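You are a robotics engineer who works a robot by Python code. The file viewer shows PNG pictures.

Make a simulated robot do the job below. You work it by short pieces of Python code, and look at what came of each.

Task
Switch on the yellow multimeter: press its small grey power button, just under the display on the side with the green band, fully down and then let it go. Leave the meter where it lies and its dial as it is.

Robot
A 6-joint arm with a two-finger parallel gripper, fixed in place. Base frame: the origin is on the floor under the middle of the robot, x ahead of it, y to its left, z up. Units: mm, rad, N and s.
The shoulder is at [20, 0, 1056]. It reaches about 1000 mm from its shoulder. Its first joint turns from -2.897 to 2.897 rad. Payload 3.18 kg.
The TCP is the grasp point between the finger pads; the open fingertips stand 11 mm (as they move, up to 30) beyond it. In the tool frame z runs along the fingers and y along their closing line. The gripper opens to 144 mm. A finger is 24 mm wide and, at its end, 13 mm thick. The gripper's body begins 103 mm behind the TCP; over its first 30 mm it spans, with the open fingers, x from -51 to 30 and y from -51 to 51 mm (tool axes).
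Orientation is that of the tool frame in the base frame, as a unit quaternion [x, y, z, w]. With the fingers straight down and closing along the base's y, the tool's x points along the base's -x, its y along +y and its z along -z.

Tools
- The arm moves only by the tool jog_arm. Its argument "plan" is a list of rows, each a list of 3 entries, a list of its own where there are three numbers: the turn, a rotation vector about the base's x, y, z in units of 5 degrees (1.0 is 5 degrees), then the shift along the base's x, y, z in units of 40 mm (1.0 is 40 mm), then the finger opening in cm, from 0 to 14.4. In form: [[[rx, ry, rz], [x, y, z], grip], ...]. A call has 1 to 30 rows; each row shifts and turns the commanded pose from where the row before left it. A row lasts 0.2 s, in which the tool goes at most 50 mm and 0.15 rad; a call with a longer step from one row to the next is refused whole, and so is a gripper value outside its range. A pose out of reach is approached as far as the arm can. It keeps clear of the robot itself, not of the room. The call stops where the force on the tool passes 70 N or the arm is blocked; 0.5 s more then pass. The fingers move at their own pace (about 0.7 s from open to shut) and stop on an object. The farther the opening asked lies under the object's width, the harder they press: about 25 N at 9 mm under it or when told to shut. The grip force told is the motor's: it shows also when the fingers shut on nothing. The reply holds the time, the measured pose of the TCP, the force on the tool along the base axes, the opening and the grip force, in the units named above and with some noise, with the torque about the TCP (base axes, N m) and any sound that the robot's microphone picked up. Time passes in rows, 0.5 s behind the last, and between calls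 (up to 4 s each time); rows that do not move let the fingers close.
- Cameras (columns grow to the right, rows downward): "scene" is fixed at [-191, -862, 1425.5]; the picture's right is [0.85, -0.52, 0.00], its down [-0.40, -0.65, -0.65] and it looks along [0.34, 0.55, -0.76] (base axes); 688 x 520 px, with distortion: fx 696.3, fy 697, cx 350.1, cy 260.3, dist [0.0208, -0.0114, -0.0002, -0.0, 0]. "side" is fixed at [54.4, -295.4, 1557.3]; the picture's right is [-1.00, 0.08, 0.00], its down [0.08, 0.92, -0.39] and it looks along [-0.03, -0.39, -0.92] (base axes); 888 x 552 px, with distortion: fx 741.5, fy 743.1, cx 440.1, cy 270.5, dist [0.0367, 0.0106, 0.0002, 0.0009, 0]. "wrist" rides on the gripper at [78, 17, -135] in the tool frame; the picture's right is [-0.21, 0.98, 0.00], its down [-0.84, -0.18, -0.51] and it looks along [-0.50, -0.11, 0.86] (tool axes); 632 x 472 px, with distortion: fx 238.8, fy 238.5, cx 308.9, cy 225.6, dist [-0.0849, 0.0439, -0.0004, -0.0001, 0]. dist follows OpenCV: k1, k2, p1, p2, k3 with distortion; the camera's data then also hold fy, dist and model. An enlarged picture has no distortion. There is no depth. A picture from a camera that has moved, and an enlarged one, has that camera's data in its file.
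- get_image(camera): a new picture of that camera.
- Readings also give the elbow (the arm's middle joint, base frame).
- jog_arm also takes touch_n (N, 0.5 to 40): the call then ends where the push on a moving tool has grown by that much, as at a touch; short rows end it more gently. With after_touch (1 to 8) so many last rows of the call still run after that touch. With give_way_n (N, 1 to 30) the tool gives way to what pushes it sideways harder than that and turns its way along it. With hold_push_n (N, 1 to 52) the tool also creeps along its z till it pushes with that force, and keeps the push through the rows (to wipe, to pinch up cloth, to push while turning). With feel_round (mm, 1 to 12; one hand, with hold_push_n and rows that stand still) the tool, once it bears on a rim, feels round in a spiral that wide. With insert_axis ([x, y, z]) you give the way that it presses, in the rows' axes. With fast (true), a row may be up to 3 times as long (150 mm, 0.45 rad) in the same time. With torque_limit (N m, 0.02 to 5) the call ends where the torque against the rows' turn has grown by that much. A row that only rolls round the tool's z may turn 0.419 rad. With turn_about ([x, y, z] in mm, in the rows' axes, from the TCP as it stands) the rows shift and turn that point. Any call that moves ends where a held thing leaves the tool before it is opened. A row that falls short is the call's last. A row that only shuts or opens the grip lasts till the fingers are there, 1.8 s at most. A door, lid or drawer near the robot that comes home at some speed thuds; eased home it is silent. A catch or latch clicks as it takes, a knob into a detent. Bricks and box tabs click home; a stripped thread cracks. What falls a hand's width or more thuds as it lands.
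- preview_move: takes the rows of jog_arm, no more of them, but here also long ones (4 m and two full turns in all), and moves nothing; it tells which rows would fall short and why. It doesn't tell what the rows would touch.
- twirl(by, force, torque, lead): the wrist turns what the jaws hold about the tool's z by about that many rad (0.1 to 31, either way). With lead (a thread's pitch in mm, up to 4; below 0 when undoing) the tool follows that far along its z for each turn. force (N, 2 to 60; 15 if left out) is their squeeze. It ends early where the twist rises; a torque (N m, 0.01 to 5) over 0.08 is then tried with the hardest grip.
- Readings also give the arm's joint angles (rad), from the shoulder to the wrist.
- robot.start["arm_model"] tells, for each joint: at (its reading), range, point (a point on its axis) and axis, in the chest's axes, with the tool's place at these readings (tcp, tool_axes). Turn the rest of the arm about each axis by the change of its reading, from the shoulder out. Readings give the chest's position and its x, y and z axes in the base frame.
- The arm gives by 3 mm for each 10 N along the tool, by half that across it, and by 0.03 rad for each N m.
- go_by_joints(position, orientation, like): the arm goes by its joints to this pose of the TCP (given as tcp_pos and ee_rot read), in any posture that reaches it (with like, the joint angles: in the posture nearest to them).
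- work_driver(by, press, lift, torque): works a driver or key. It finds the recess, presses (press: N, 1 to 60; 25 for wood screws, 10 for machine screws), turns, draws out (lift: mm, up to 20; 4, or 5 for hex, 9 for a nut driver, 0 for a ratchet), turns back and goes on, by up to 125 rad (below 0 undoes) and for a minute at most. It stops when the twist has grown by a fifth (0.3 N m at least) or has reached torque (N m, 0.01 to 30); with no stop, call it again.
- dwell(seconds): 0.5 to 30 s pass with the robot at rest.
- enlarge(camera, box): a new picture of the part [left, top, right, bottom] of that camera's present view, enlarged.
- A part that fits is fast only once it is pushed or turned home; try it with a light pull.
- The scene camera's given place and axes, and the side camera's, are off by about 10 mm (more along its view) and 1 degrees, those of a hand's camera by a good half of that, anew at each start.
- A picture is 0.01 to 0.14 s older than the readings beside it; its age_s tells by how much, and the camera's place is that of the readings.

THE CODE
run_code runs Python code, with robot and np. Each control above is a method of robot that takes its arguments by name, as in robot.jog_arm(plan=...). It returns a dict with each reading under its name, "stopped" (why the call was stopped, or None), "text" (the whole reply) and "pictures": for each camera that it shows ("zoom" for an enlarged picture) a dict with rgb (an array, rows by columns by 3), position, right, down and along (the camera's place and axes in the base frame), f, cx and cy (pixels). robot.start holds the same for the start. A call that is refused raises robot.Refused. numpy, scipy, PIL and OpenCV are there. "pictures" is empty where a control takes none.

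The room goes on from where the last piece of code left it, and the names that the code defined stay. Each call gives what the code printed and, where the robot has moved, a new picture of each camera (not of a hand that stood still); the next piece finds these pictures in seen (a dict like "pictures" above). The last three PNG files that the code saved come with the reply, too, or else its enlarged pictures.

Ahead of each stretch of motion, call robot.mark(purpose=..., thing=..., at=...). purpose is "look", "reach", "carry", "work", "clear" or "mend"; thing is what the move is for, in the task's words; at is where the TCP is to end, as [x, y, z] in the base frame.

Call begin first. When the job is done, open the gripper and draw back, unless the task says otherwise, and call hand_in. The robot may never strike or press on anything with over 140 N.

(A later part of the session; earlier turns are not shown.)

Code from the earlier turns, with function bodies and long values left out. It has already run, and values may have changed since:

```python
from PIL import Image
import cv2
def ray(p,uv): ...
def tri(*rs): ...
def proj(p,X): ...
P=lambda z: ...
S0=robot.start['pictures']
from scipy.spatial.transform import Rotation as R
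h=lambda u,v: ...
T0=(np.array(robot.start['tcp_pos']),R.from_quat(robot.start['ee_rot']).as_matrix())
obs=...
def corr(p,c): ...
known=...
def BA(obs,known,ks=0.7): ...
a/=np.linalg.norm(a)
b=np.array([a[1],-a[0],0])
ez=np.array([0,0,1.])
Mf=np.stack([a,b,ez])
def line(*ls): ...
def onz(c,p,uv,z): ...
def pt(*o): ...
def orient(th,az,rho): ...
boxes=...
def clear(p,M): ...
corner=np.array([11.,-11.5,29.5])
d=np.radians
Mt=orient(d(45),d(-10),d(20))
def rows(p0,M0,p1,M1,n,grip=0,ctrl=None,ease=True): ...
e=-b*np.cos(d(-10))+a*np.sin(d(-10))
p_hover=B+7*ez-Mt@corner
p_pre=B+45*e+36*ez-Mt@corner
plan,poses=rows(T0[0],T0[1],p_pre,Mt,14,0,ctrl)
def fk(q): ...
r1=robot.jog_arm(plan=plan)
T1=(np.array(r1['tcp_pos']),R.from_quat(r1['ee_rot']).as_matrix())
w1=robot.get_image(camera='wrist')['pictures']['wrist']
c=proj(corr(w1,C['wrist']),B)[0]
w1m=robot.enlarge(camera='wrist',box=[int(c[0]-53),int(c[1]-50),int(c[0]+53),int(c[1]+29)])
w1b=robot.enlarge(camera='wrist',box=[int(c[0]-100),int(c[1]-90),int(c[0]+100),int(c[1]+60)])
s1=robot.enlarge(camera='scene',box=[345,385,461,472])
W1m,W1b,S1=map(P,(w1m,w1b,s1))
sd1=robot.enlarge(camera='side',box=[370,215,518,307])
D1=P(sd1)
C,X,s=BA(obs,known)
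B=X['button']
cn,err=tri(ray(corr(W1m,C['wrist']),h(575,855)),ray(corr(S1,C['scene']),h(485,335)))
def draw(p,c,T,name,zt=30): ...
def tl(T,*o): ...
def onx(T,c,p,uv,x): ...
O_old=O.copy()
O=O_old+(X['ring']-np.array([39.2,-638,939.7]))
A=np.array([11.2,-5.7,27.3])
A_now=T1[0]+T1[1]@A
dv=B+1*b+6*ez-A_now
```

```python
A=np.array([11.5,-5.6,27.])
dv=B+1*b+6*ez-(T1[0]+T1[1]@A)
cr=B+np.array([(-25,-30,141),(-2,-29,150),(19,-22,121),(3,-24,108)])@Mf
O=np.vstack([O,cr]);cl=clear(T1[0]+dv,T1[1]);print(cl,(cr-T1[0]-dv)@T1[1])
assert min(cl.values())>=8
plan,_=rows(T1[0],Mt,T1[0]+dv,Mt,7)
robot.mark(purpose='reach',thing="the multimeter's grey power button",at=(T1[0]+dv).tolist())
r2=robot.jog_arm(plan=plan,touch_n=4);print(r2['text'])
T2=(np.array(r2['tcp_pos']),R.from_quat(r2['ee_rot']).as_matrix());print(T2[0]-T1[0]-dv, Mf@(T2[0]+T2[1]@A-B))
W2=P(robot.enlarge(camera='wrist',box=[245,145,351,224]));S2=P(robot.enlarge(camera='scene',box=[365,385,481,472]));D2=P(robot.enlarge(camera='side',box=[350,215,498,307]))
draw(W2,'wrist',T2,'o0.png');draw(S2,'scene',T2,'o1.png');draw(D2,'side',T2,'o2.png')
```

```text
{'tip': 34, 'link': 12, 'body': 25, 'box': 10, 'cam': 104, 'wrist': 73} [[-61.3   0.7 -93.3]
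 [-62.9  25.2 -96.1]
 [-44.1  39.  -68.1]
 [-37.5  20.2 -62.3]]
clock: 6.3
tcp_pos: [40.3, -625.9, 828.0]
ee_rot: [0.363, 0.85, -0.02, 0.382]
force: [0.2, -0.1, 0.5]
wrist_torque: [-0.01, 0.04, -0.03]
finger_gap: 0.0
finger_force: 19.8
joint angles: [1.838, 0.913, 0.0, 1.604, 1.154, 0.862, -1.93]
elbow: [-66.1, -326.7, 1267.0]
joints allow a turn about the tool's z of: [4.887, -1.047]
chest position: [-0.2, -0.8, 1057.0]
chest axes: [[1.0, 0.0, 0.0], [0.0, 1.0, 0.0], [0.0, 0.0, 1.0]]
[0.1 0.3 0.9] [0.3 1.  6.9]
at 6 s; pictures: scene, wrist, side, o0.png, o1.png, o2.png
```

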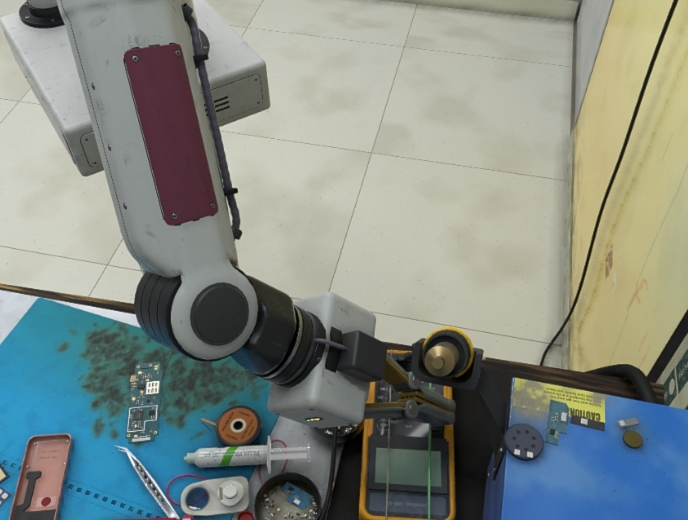

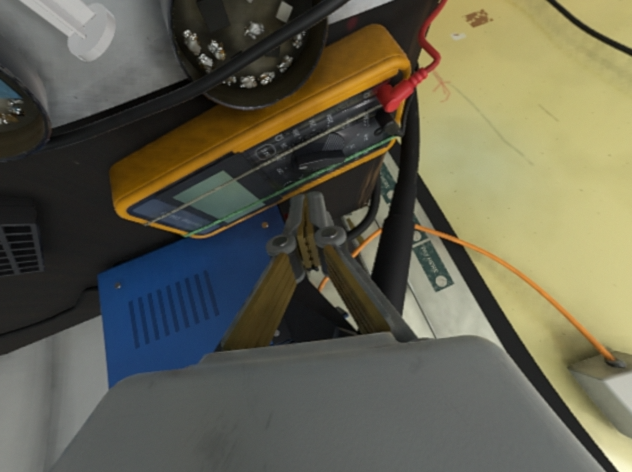

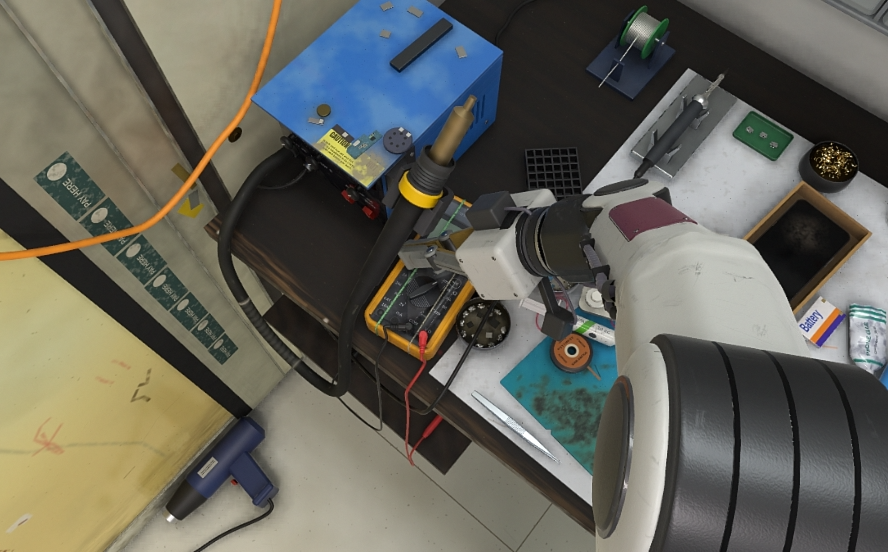

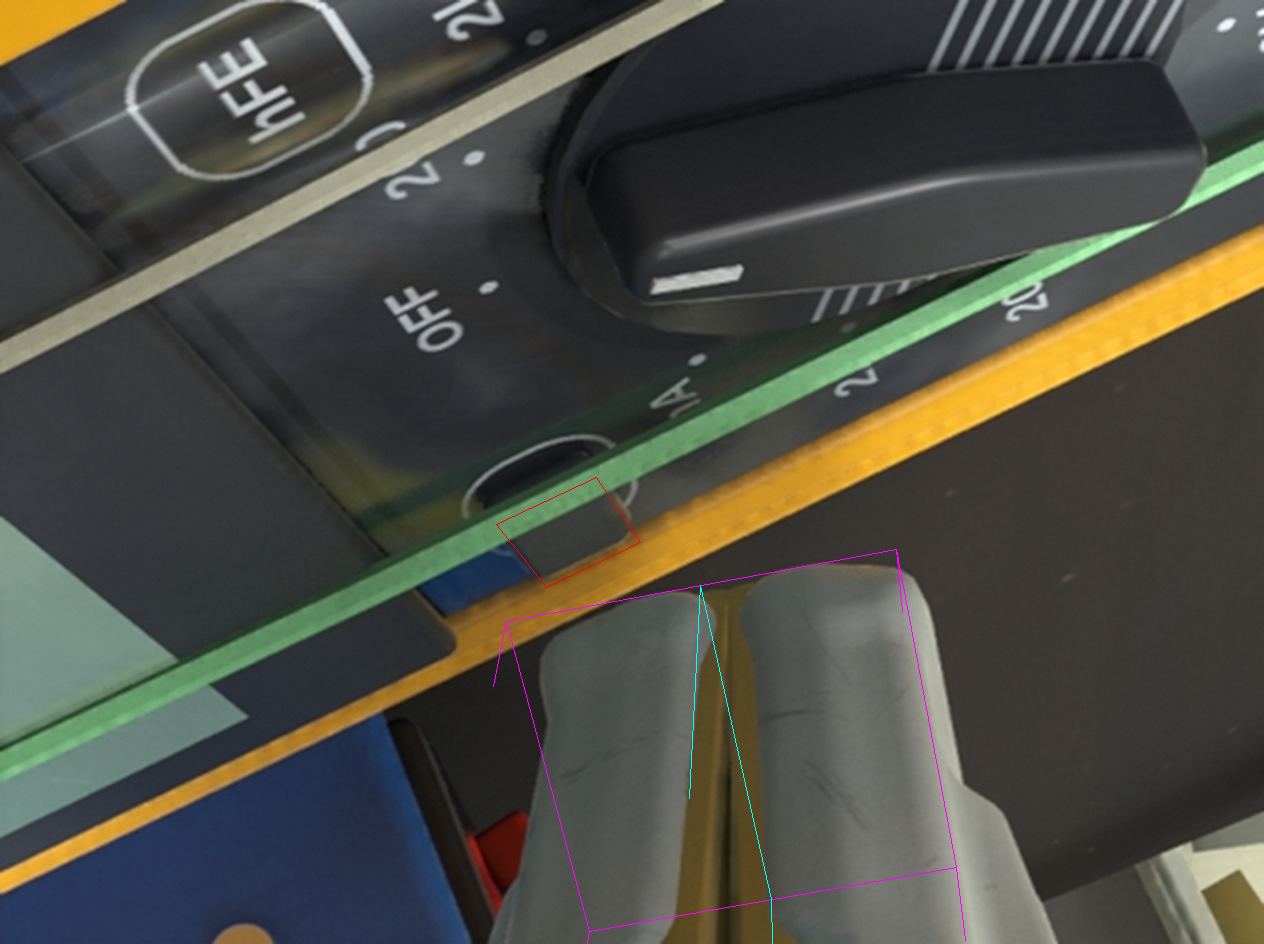

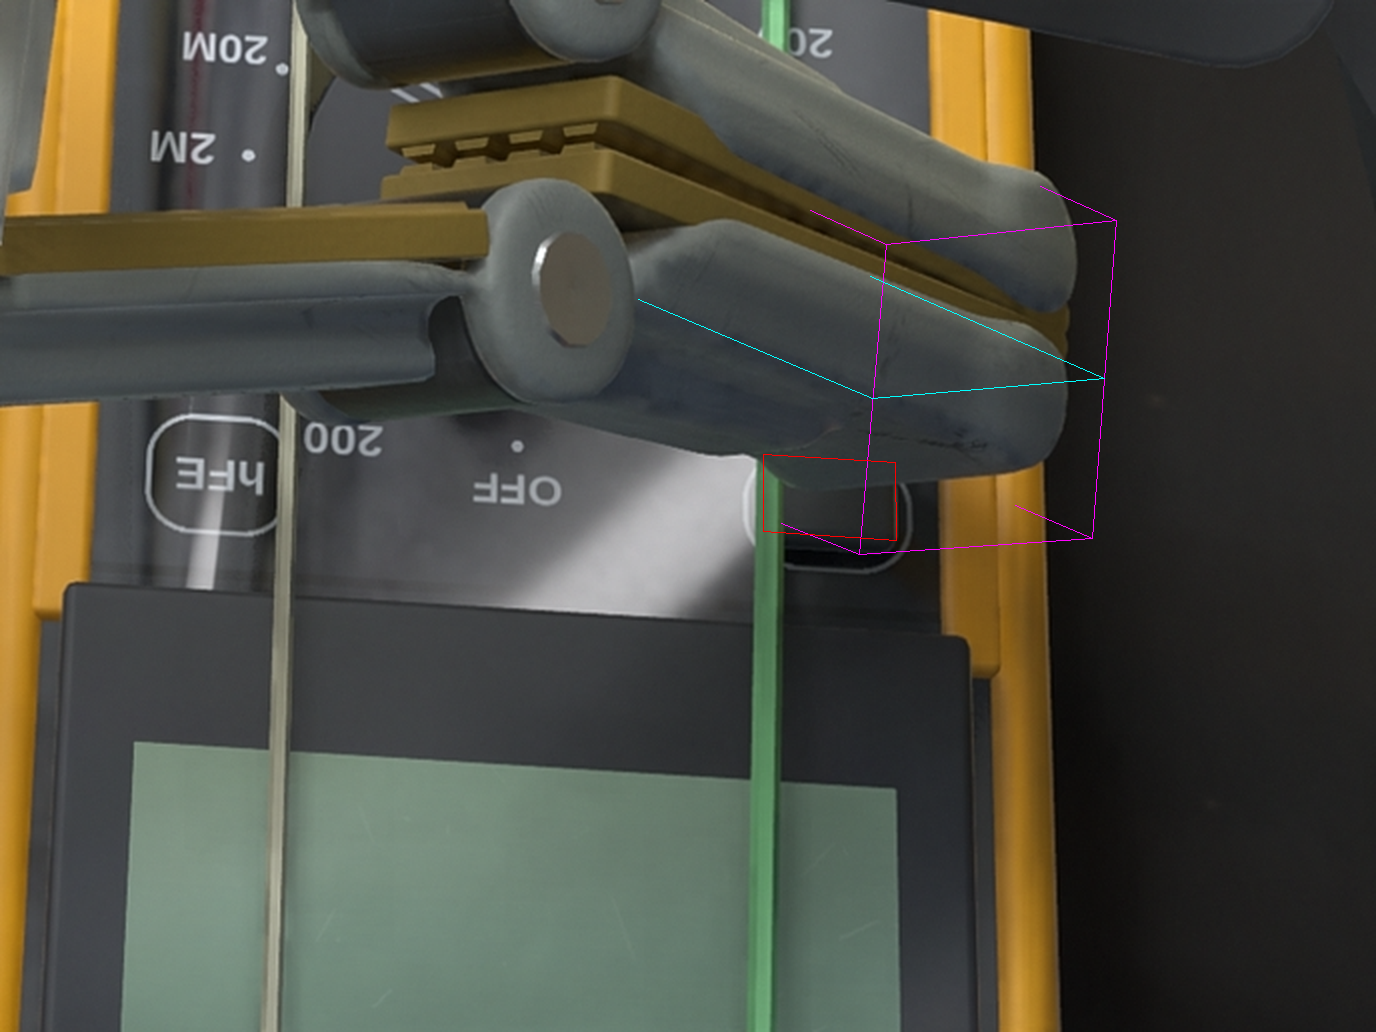

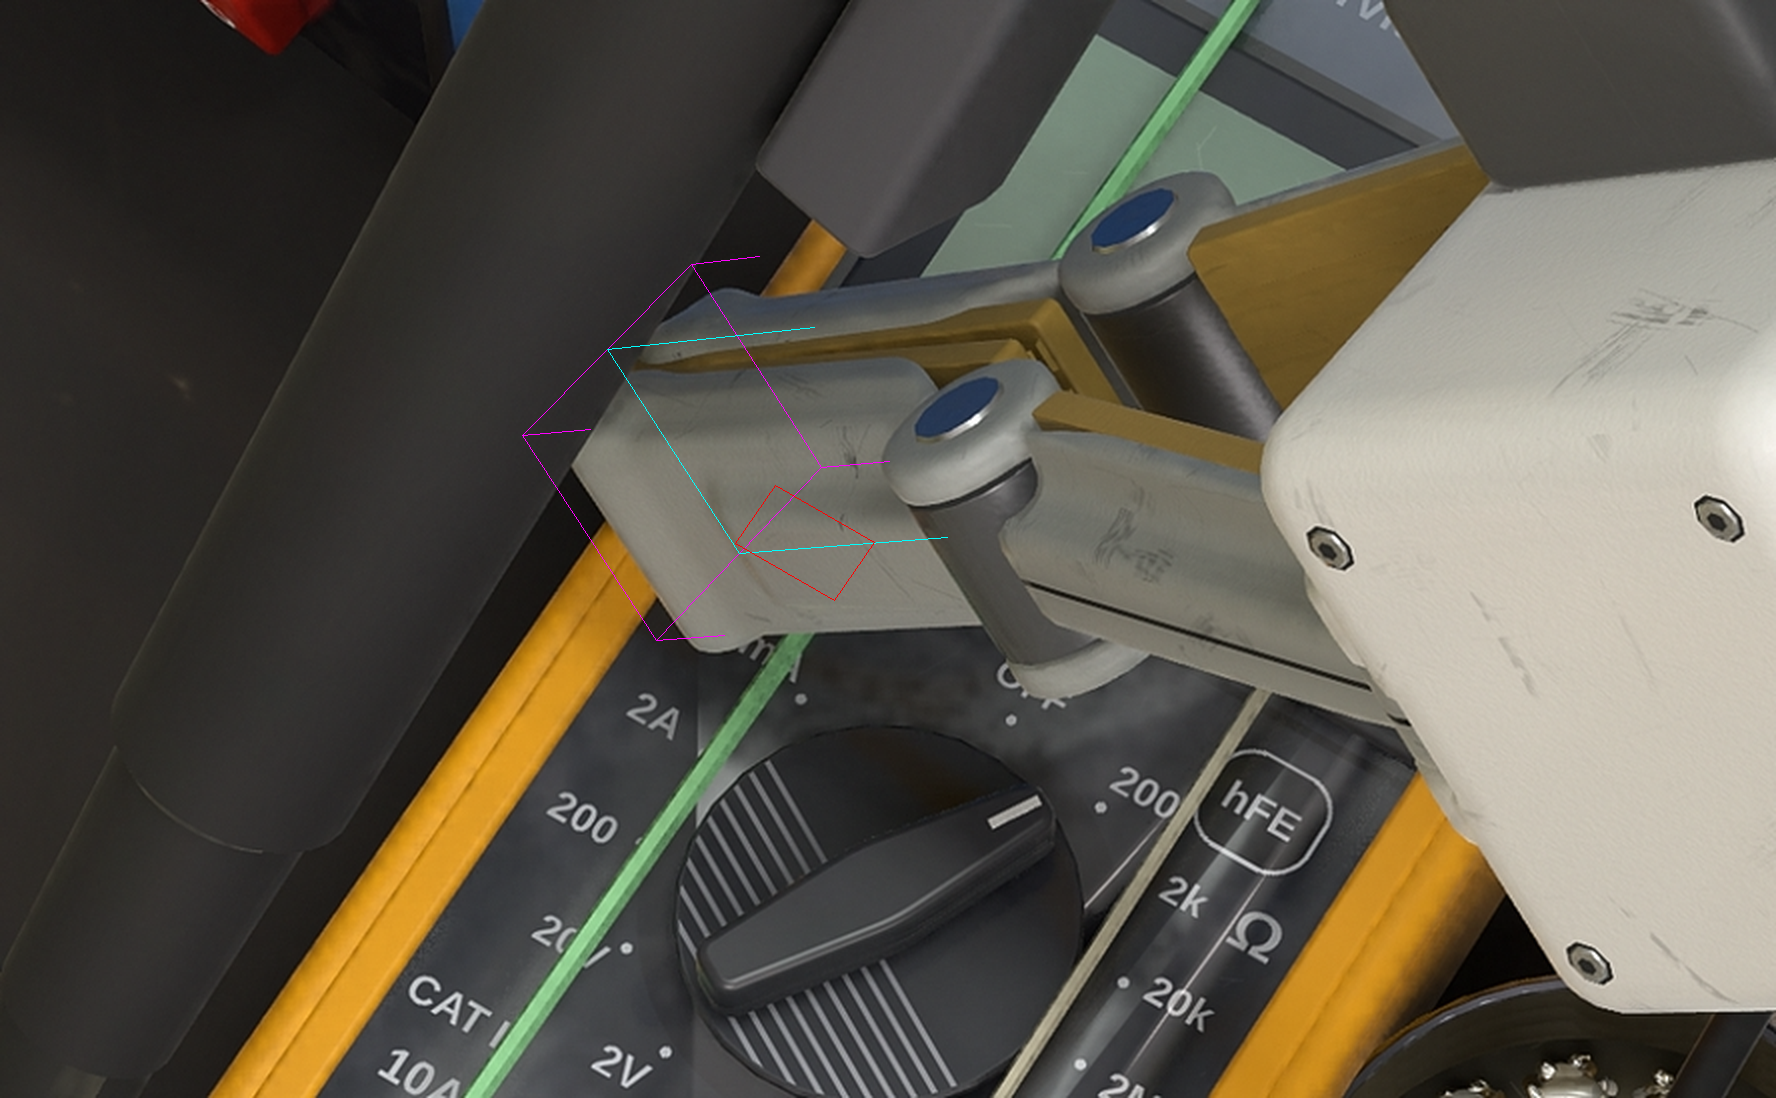

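```python
k1,_=tri(ray(corr(S1,C['scene']),h(194,124)),ray(corr(D1,C['side']),h(1409,277)))
k2,er=tri(ray(corr(S2,C['scene']),h(575,289)),ray(corr(D2,C['side']),h(1132,218)))
print(k2-k1,T2[0]-T1[0],er)
A2=T1[0]+T1[1]@A+k2-k1;print('A by fixed cams',Mf@(A2-B))
cn2,er=tri(ray(corr(W2,C['wrist']),h(551,640)),ray(corr(S2,C['scene']),h(808,488)));print('outer corner',Mf@(cn2-B),er,'->A',Mf@(cn2-cn+T1[0]+T1[1]@A-B))
q=corr(W2,C['wrist']);print((proj(q,np.array([B+b+k*ez for k in (0,4,5,6,7)]+[X['OFFdot'],X['mAdot']]))+.5)*2-.5)
```

```text
[ 41.1 -23.  -29.3] [ 41.7 -24.1 -29. ] [0.1, 0.1]
A by fixed cams [ 0.8 -0.2  6.6]
outer corner [-3.4 -2.4  7.5] [0.1, 0.1] ->A [ 0.4 -0.2  6.2]
[[574.4 539.2]
 [595.9 590.6]
 [601.3 603.6]
 [606.7 616.6]
 [612.1 629.7]
 [493.  291.3]
 [700.9 362.9]]
at 6 s; pictures: none, as the robot has not moved
```

```python
steps=[(-.3*a+.6*b-2*ez),(-.3*a+.6*b-2*ez),-1.5*ez]+[-.8*ez]*9
plan=[[[0,0,0],(s_/40).tolist(),0] for s_ in steps]
robot.mark(purpose='work',thing="the multimeter's grey power button",at=(T2[0]+sum(steps)).tolist())
r3=robot.jog_arm(plan=plan,touch_n=8);print(r3['text'])
T3=(np.array(r3['tcp_pos']),R.from_quat(r3['ee_rot']).as_matrix());print(T3[0]-T2[0], Mf@(T3[0]+T3[1]@A-B))
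W3=P(robot.enlarge(camera='wrist',box=[245,145,351,224]));S3=P(robot.enlarge(camera='scene',box=[360,405,476,492]));D3=P(robot.enlarge(camera='side',box=[350,215,498,307]))
def sv(p,n): Image.fromarray(p['rgb']).resize((p['rgb'].shape[1]*2,p['rgb'].shape[0]*2),Image.LANCZOS).save(n)
sv(W3,'o0.png');sv(S3,'o1.png');sv(D3,'o2.png')
```

```text
clock: 9.3
tcp_pos: [41.2, -626.2, 818.8]
ee_rot: [0.362, 0.849, -0.02, 0.383]
force: [0.9, -0.2, 2.6]
wrist_torque: [-0.02, 0.01, 0.0]
finger_gap: 0.0
finger_force: 19.9
joint angles: [1.836, 0.932, 0.0, 1.595, 1.166, 0.859, -1.946]
elbow: [-68.3, -326.3, 1262.2]
joints allow a turn about the tool's z of: [4.887, -1.047]
chest position: [-0.2, -0.8, 1057.0]
chest axes: [[1.0, 0.0, 0.0], [0.0, 1.0, 0.0], [0.0, 0.0, 1.0]]
heard: click
stopped in row 12: the force on the tool changed by as much as was asked; the commanded pose now lies on the row's line, as far along as the tool got
[ 0.9 -0.3 -9.2] [ 0.6  1.9 -2.3]
at 9 s; pictures: scene, wrist, side, o0.png, o1.png, o2.png
```

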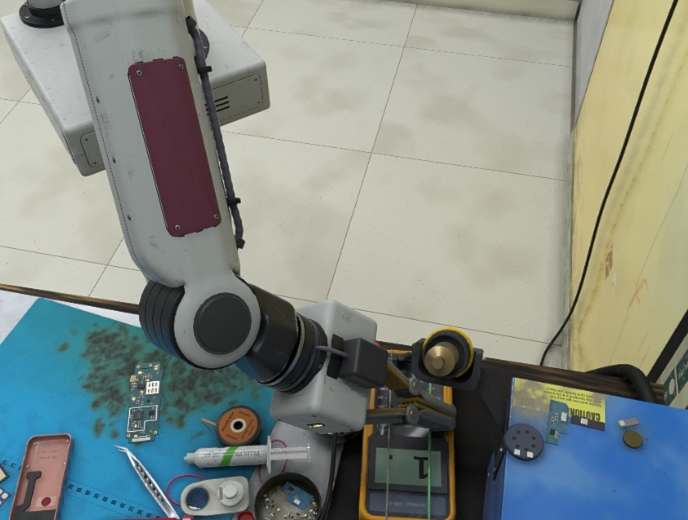

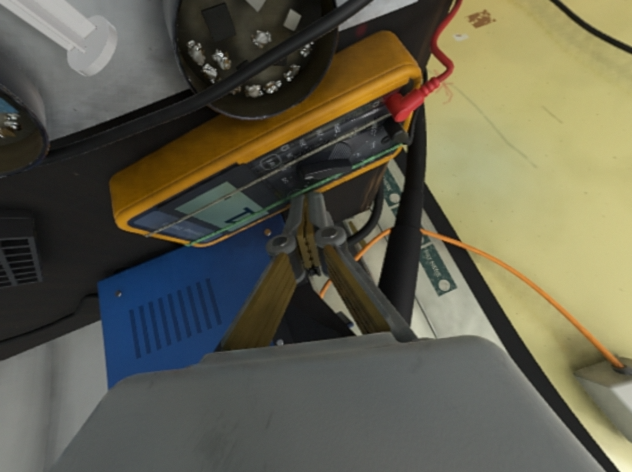

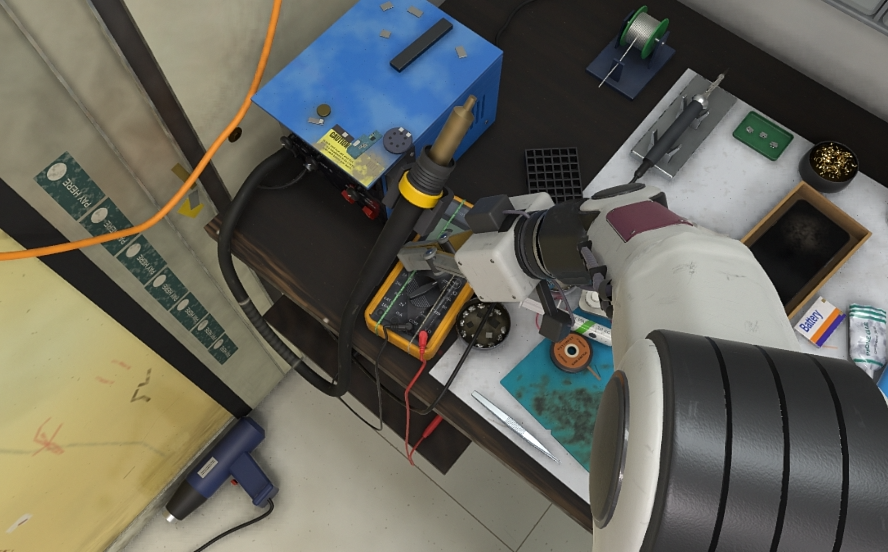

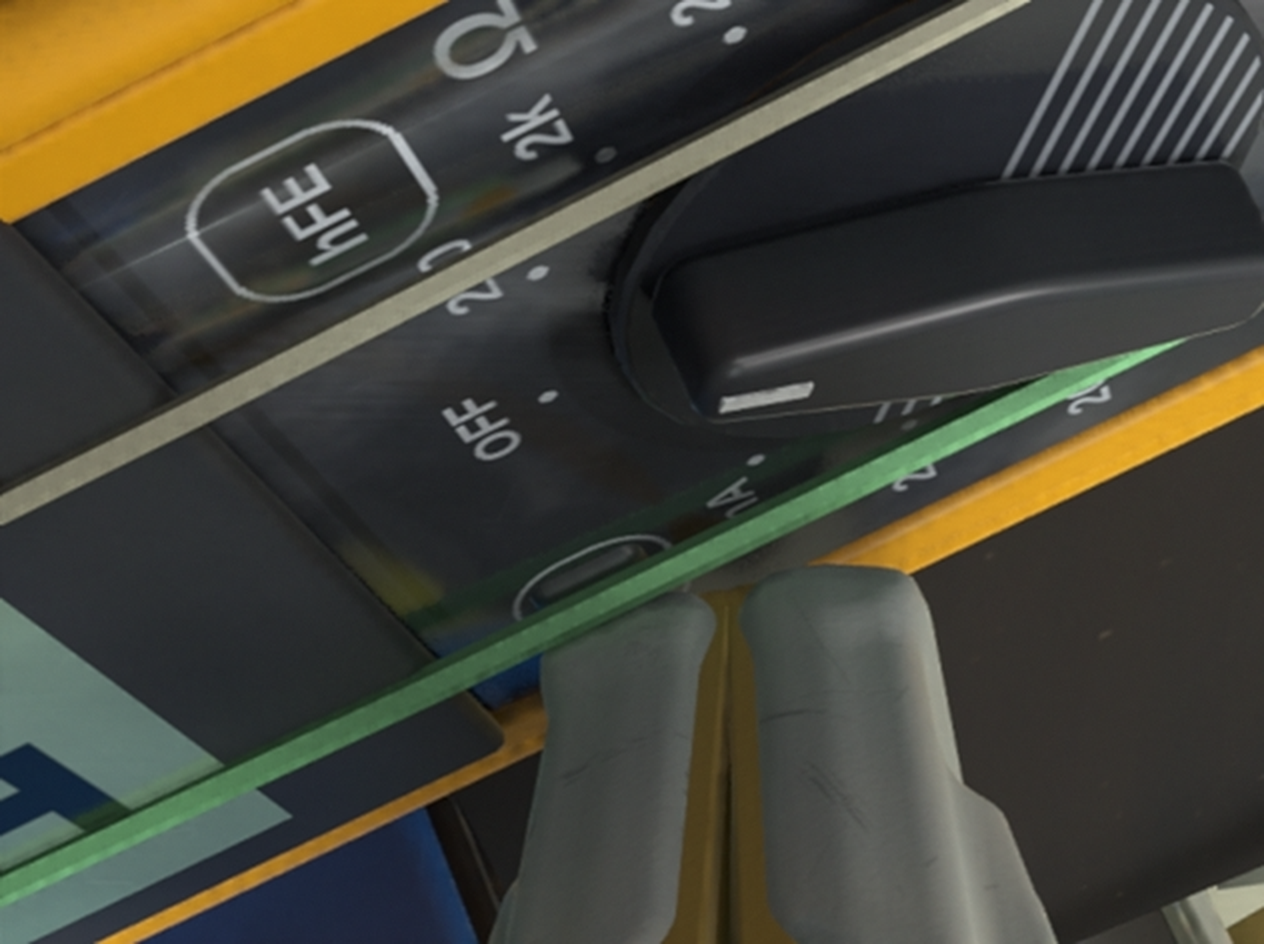

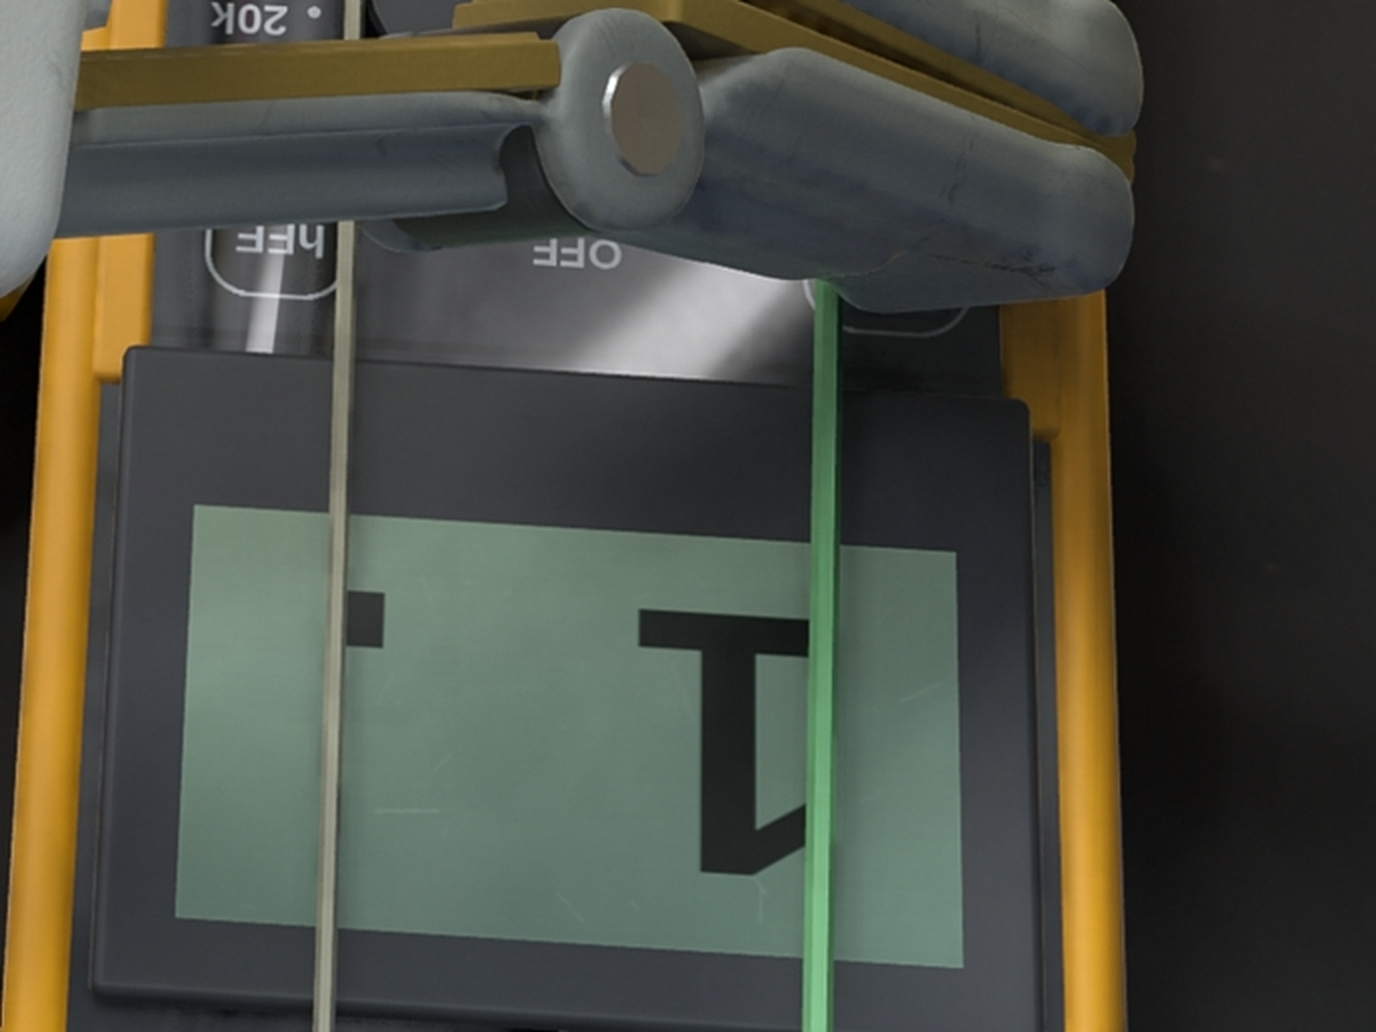

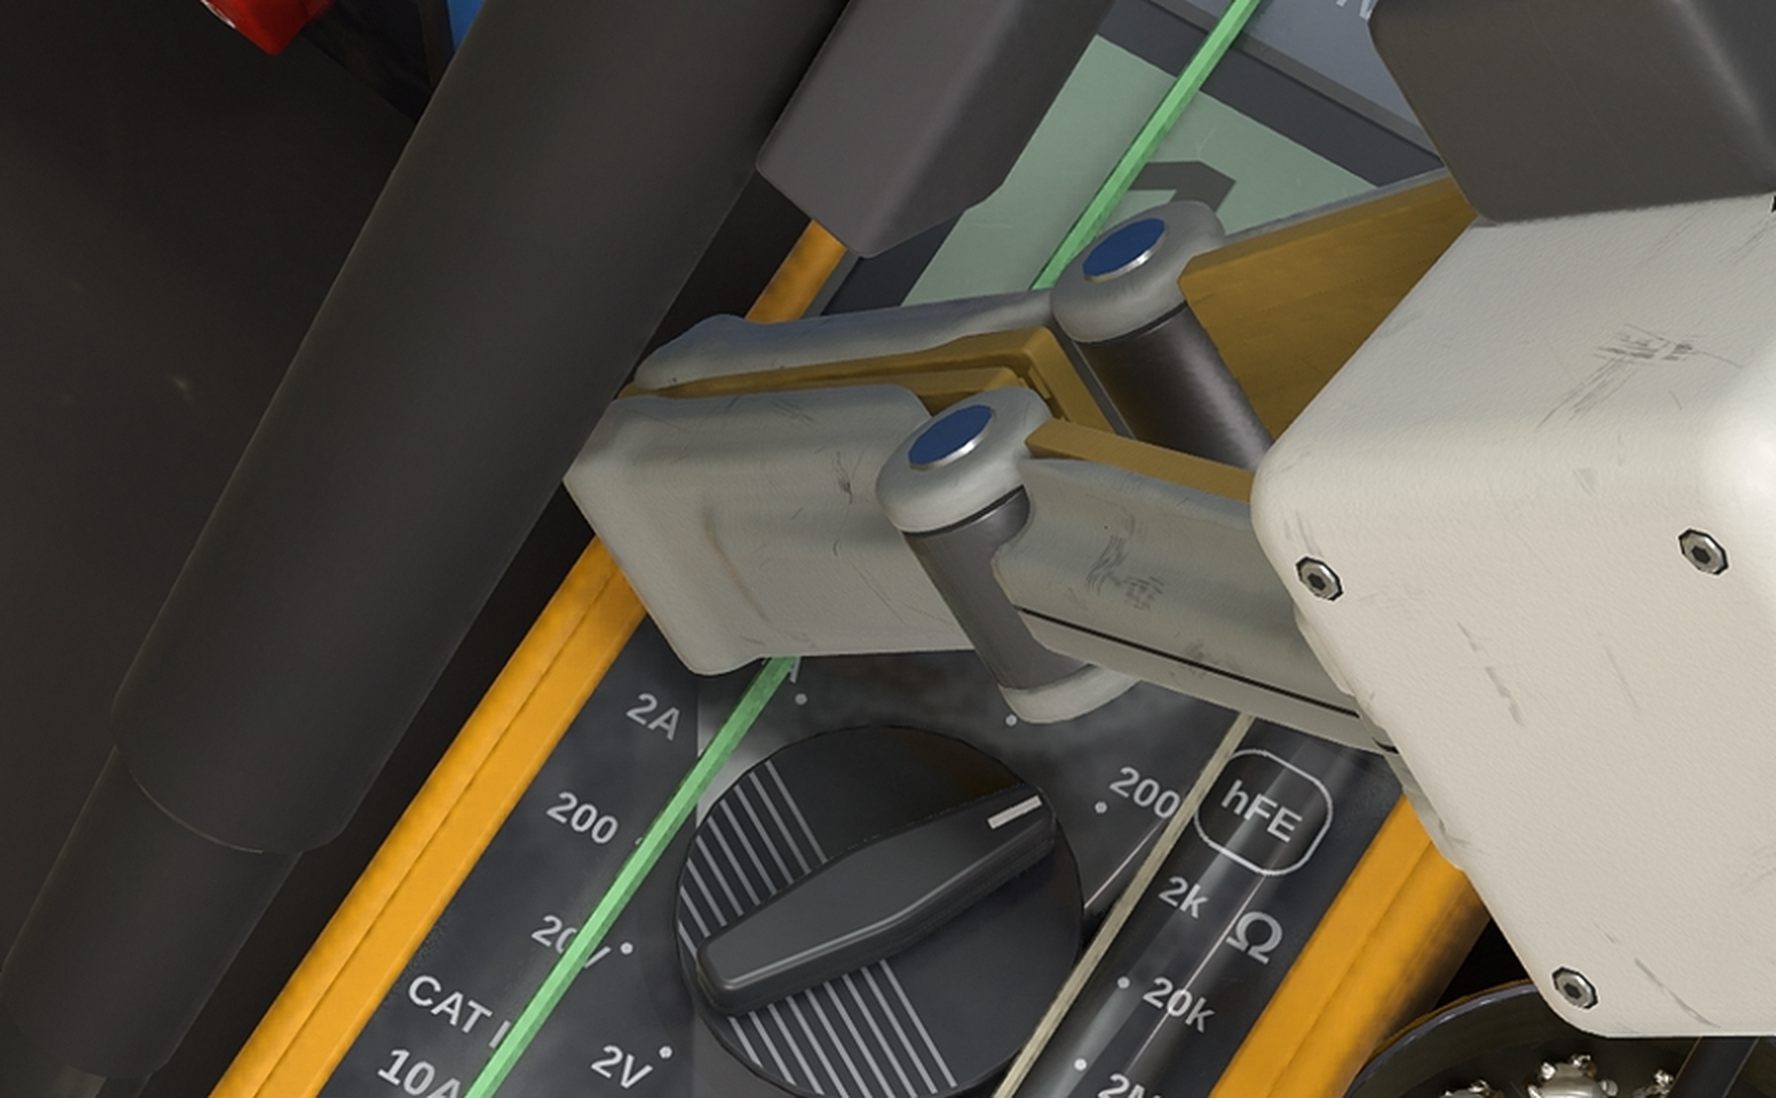

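```python
p_end=np.array([-50.,-500.,925.]);M_end=poses[7][1]
pa=T3[0]+3*ez;pb=pa+6*ez+2*e
plan=[[[0,0,0],((pa-T3[0])/40).tolist(),0],[[0,0,0],((pb-pa)/40).tolist(),0]]
ctrl=pb+85*e+55*ez
n=11;ss=np.array([0,.05,.12,.21,.32,.44,.57,.69,.8,.9,.97,1.]);rr=np.clip((ss-.21)/.79,0,1)
rv=R.from_matrix(M_end@Mt.T).as_rotvec()
ps=[(1-k)**2*pb+2*k*(1-k)*ctrl+k*k*p_end for k in ss]
boxes['open']=([-16,-95,-103],[16,95,30])
ok=True
for i in range(n):
    M=R.from_rotvec(rv*rr[i+1]).as_matrix()@Mt;g_=14.4 if i>=6 else 0
    plan.append([(rv*(rr[i+1]-rr[i])/d(5)).tolist(),((ps[i+1]-ps[i])/40).tolist(),g_])
    cl=clear(ps[i+1],M);zl=min((ps[i+1]+M@[12,y_,30])[2] for y_ in (-90,90));print(ps[i+1],g_,cl,round(zl))
    ok&=min(v for k,v in cl.items() if k!='open')>=8 and (g_==0 or (cl['open']>15 and zl>815))
pv=robot.preview_move(plan=plan);print(pv['text'],ok)
if ok and pv['text'].startswith('every row'):
    robot.mark(purpose='clear',thing="the multimeter's grey power button",at=p_end.tolist())
    r4=robot.jog_arm(plan=plan);print(r4['text'])
    Image.fromarray(P(robot.enlarge(camera='scene',box=[340,320,500,520]))['rgb']).save('e0.png')
    Image.fromarray(P(robot.enlarge(camera='side',box=[350,180,530,370]))['rgb']).save('e1.png')
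```

```text
[  31.9 -621.4  833.3] 0 {'tip': 29, 'link': 15, 'body': 34, 'box': 21, 'cam': 113, 'wrist': 82, 'open': 0} 782
[  22.  -615.5  840.8] 0 {'tip': 23, 'link': 17, 'body': 45, 'box': 34, 'cam': 123, 'wrist': 93, 'open': 0} 790
[  10.2 -607.3  850.3] 0 {'tip': 26, 'link': 22, 'body': 61, 'box': 50, 'cam': 136, 'wrist': 108, 'open': 9} 799
[  -2.9 -596.1  861.7] 0 {'tip': 31, 'link': 35, 'body': 76, 'box': 63, 'cam': 148, 'wrist': 117, 'open': 27} 813
[ -15.4 -582.5  873.7] 0 {'tip': 40, 'link': 49, 'body': 91, 'box': 75, 'cam': 161, 'wrist': 127, 'open': 36} 827
[ -27.  -566.1  886.3] 0 {'tip': 50, 'link': 63, 'body': 102, 'box': 84, 'cam': 176, 'wrist': 135, 'open': 46} 842
[ -35.7 -549.5  897.6] 14.4 {'tip': 63, 'link': 73, 'body': 109, 'box': 91, 'cam': 191, 'wrist': 142, 'open': 59} 856
[ -42.2 -533.   907.6] 14.4 {'tip': 78, 'link': 84, 'body': 117, 'box': 100, 'cam': 205, 'wrist': 149, 'open': 68} 867
[ -46.7 -517.   916.4] 14.4 {'tip': 94, 'link': 97, 'body': 126, 'box': 110, 'cam': 216, 'wrist': 157, 'open': 75} 878
[ -49.1 -505.2  922.5] 14.4 {'tip': 105, 'link': 106, 'body': 133, 'box': 118, 'cam': 223, 'wrist': 163, 'open': 78} 885
[ -50. -500.  925.] 14.4 {'tip': 110, 'link': 110, 'body': 137, 'box': 122, 'cam': 226, 'wrist': 166, 'open': 79} 888
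every row is in reach True
clock: 12.5
tcp_pos: [-49.4, -500.4, 924.1]
ee_rot: [0.187, 0.962, -0.01, 0.201]
force: [-0.3, -0.2, 0.4]
wrist_torque: [-0.02, 0.0, 0.02]
finger_gap: 143.4
finger_force: 0.1
joint angles: [1.916, 0.538, 0.0, 1.798, 0.515, 0.916, -1.871]
elbow: [-58.5, -223.8, 1374.7]
joints allow a turn about the tool's z of: [4.887, -1.047]
chest position: [-0.2, -0.8, 1057.0]
chest axes: [[1.0, 0.0, 0.0], [0.0, 1.0, 0.0], [0.0, 0.0, 1.0]]
at 12 s; pictures: scene, wrist, side, e0.png, e1.png
```

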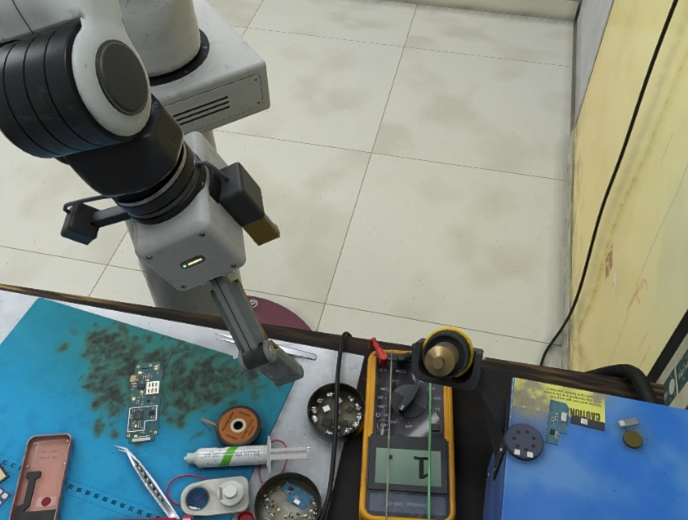

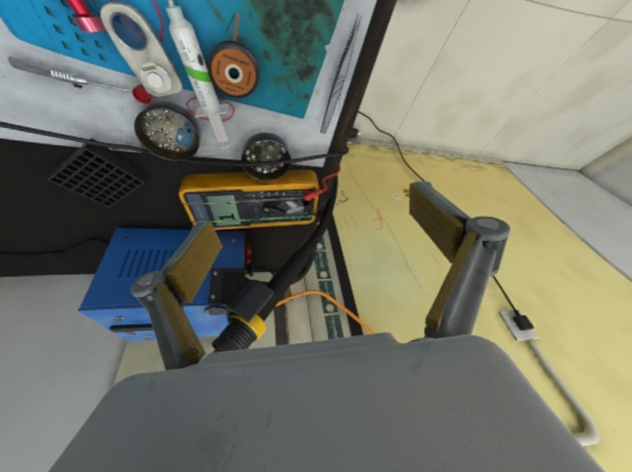

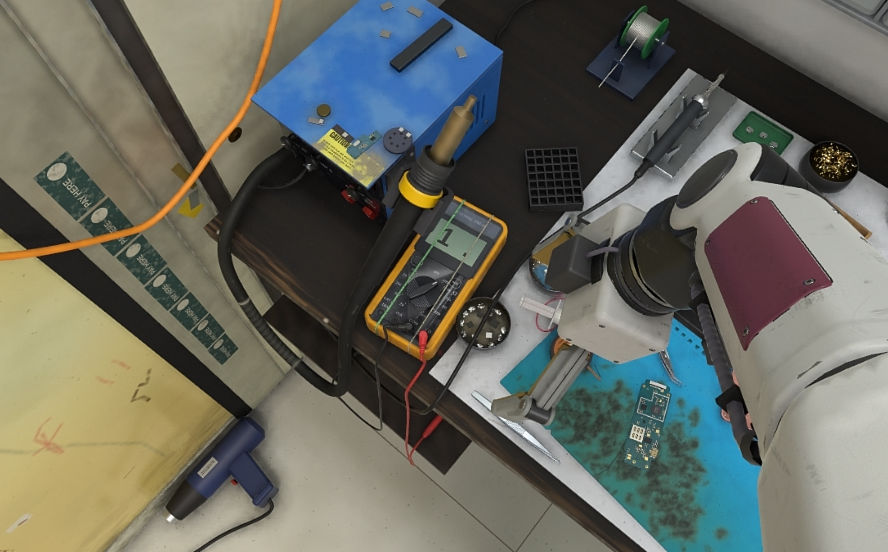

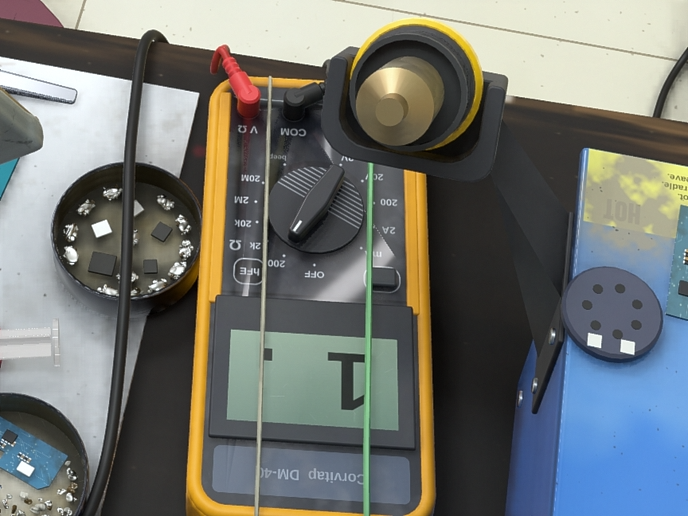

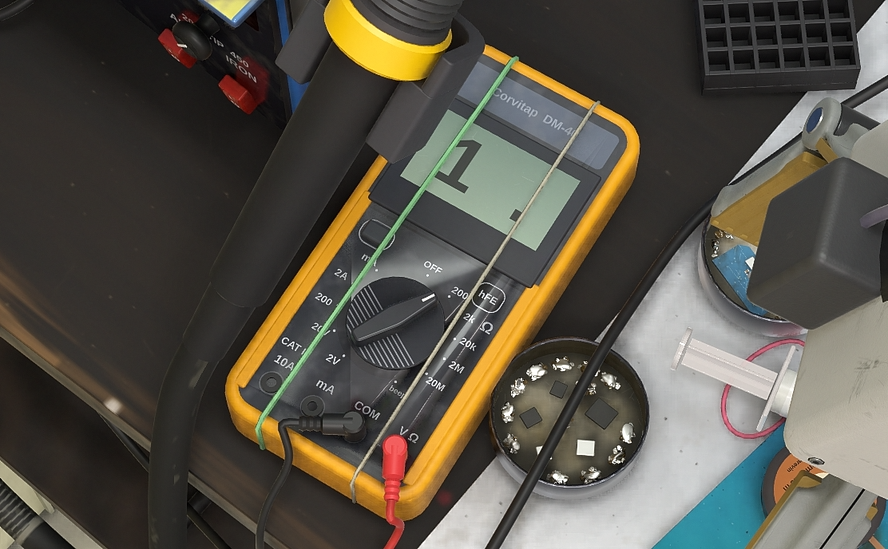

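Request:
hand_in()

```text
Handed in.
```

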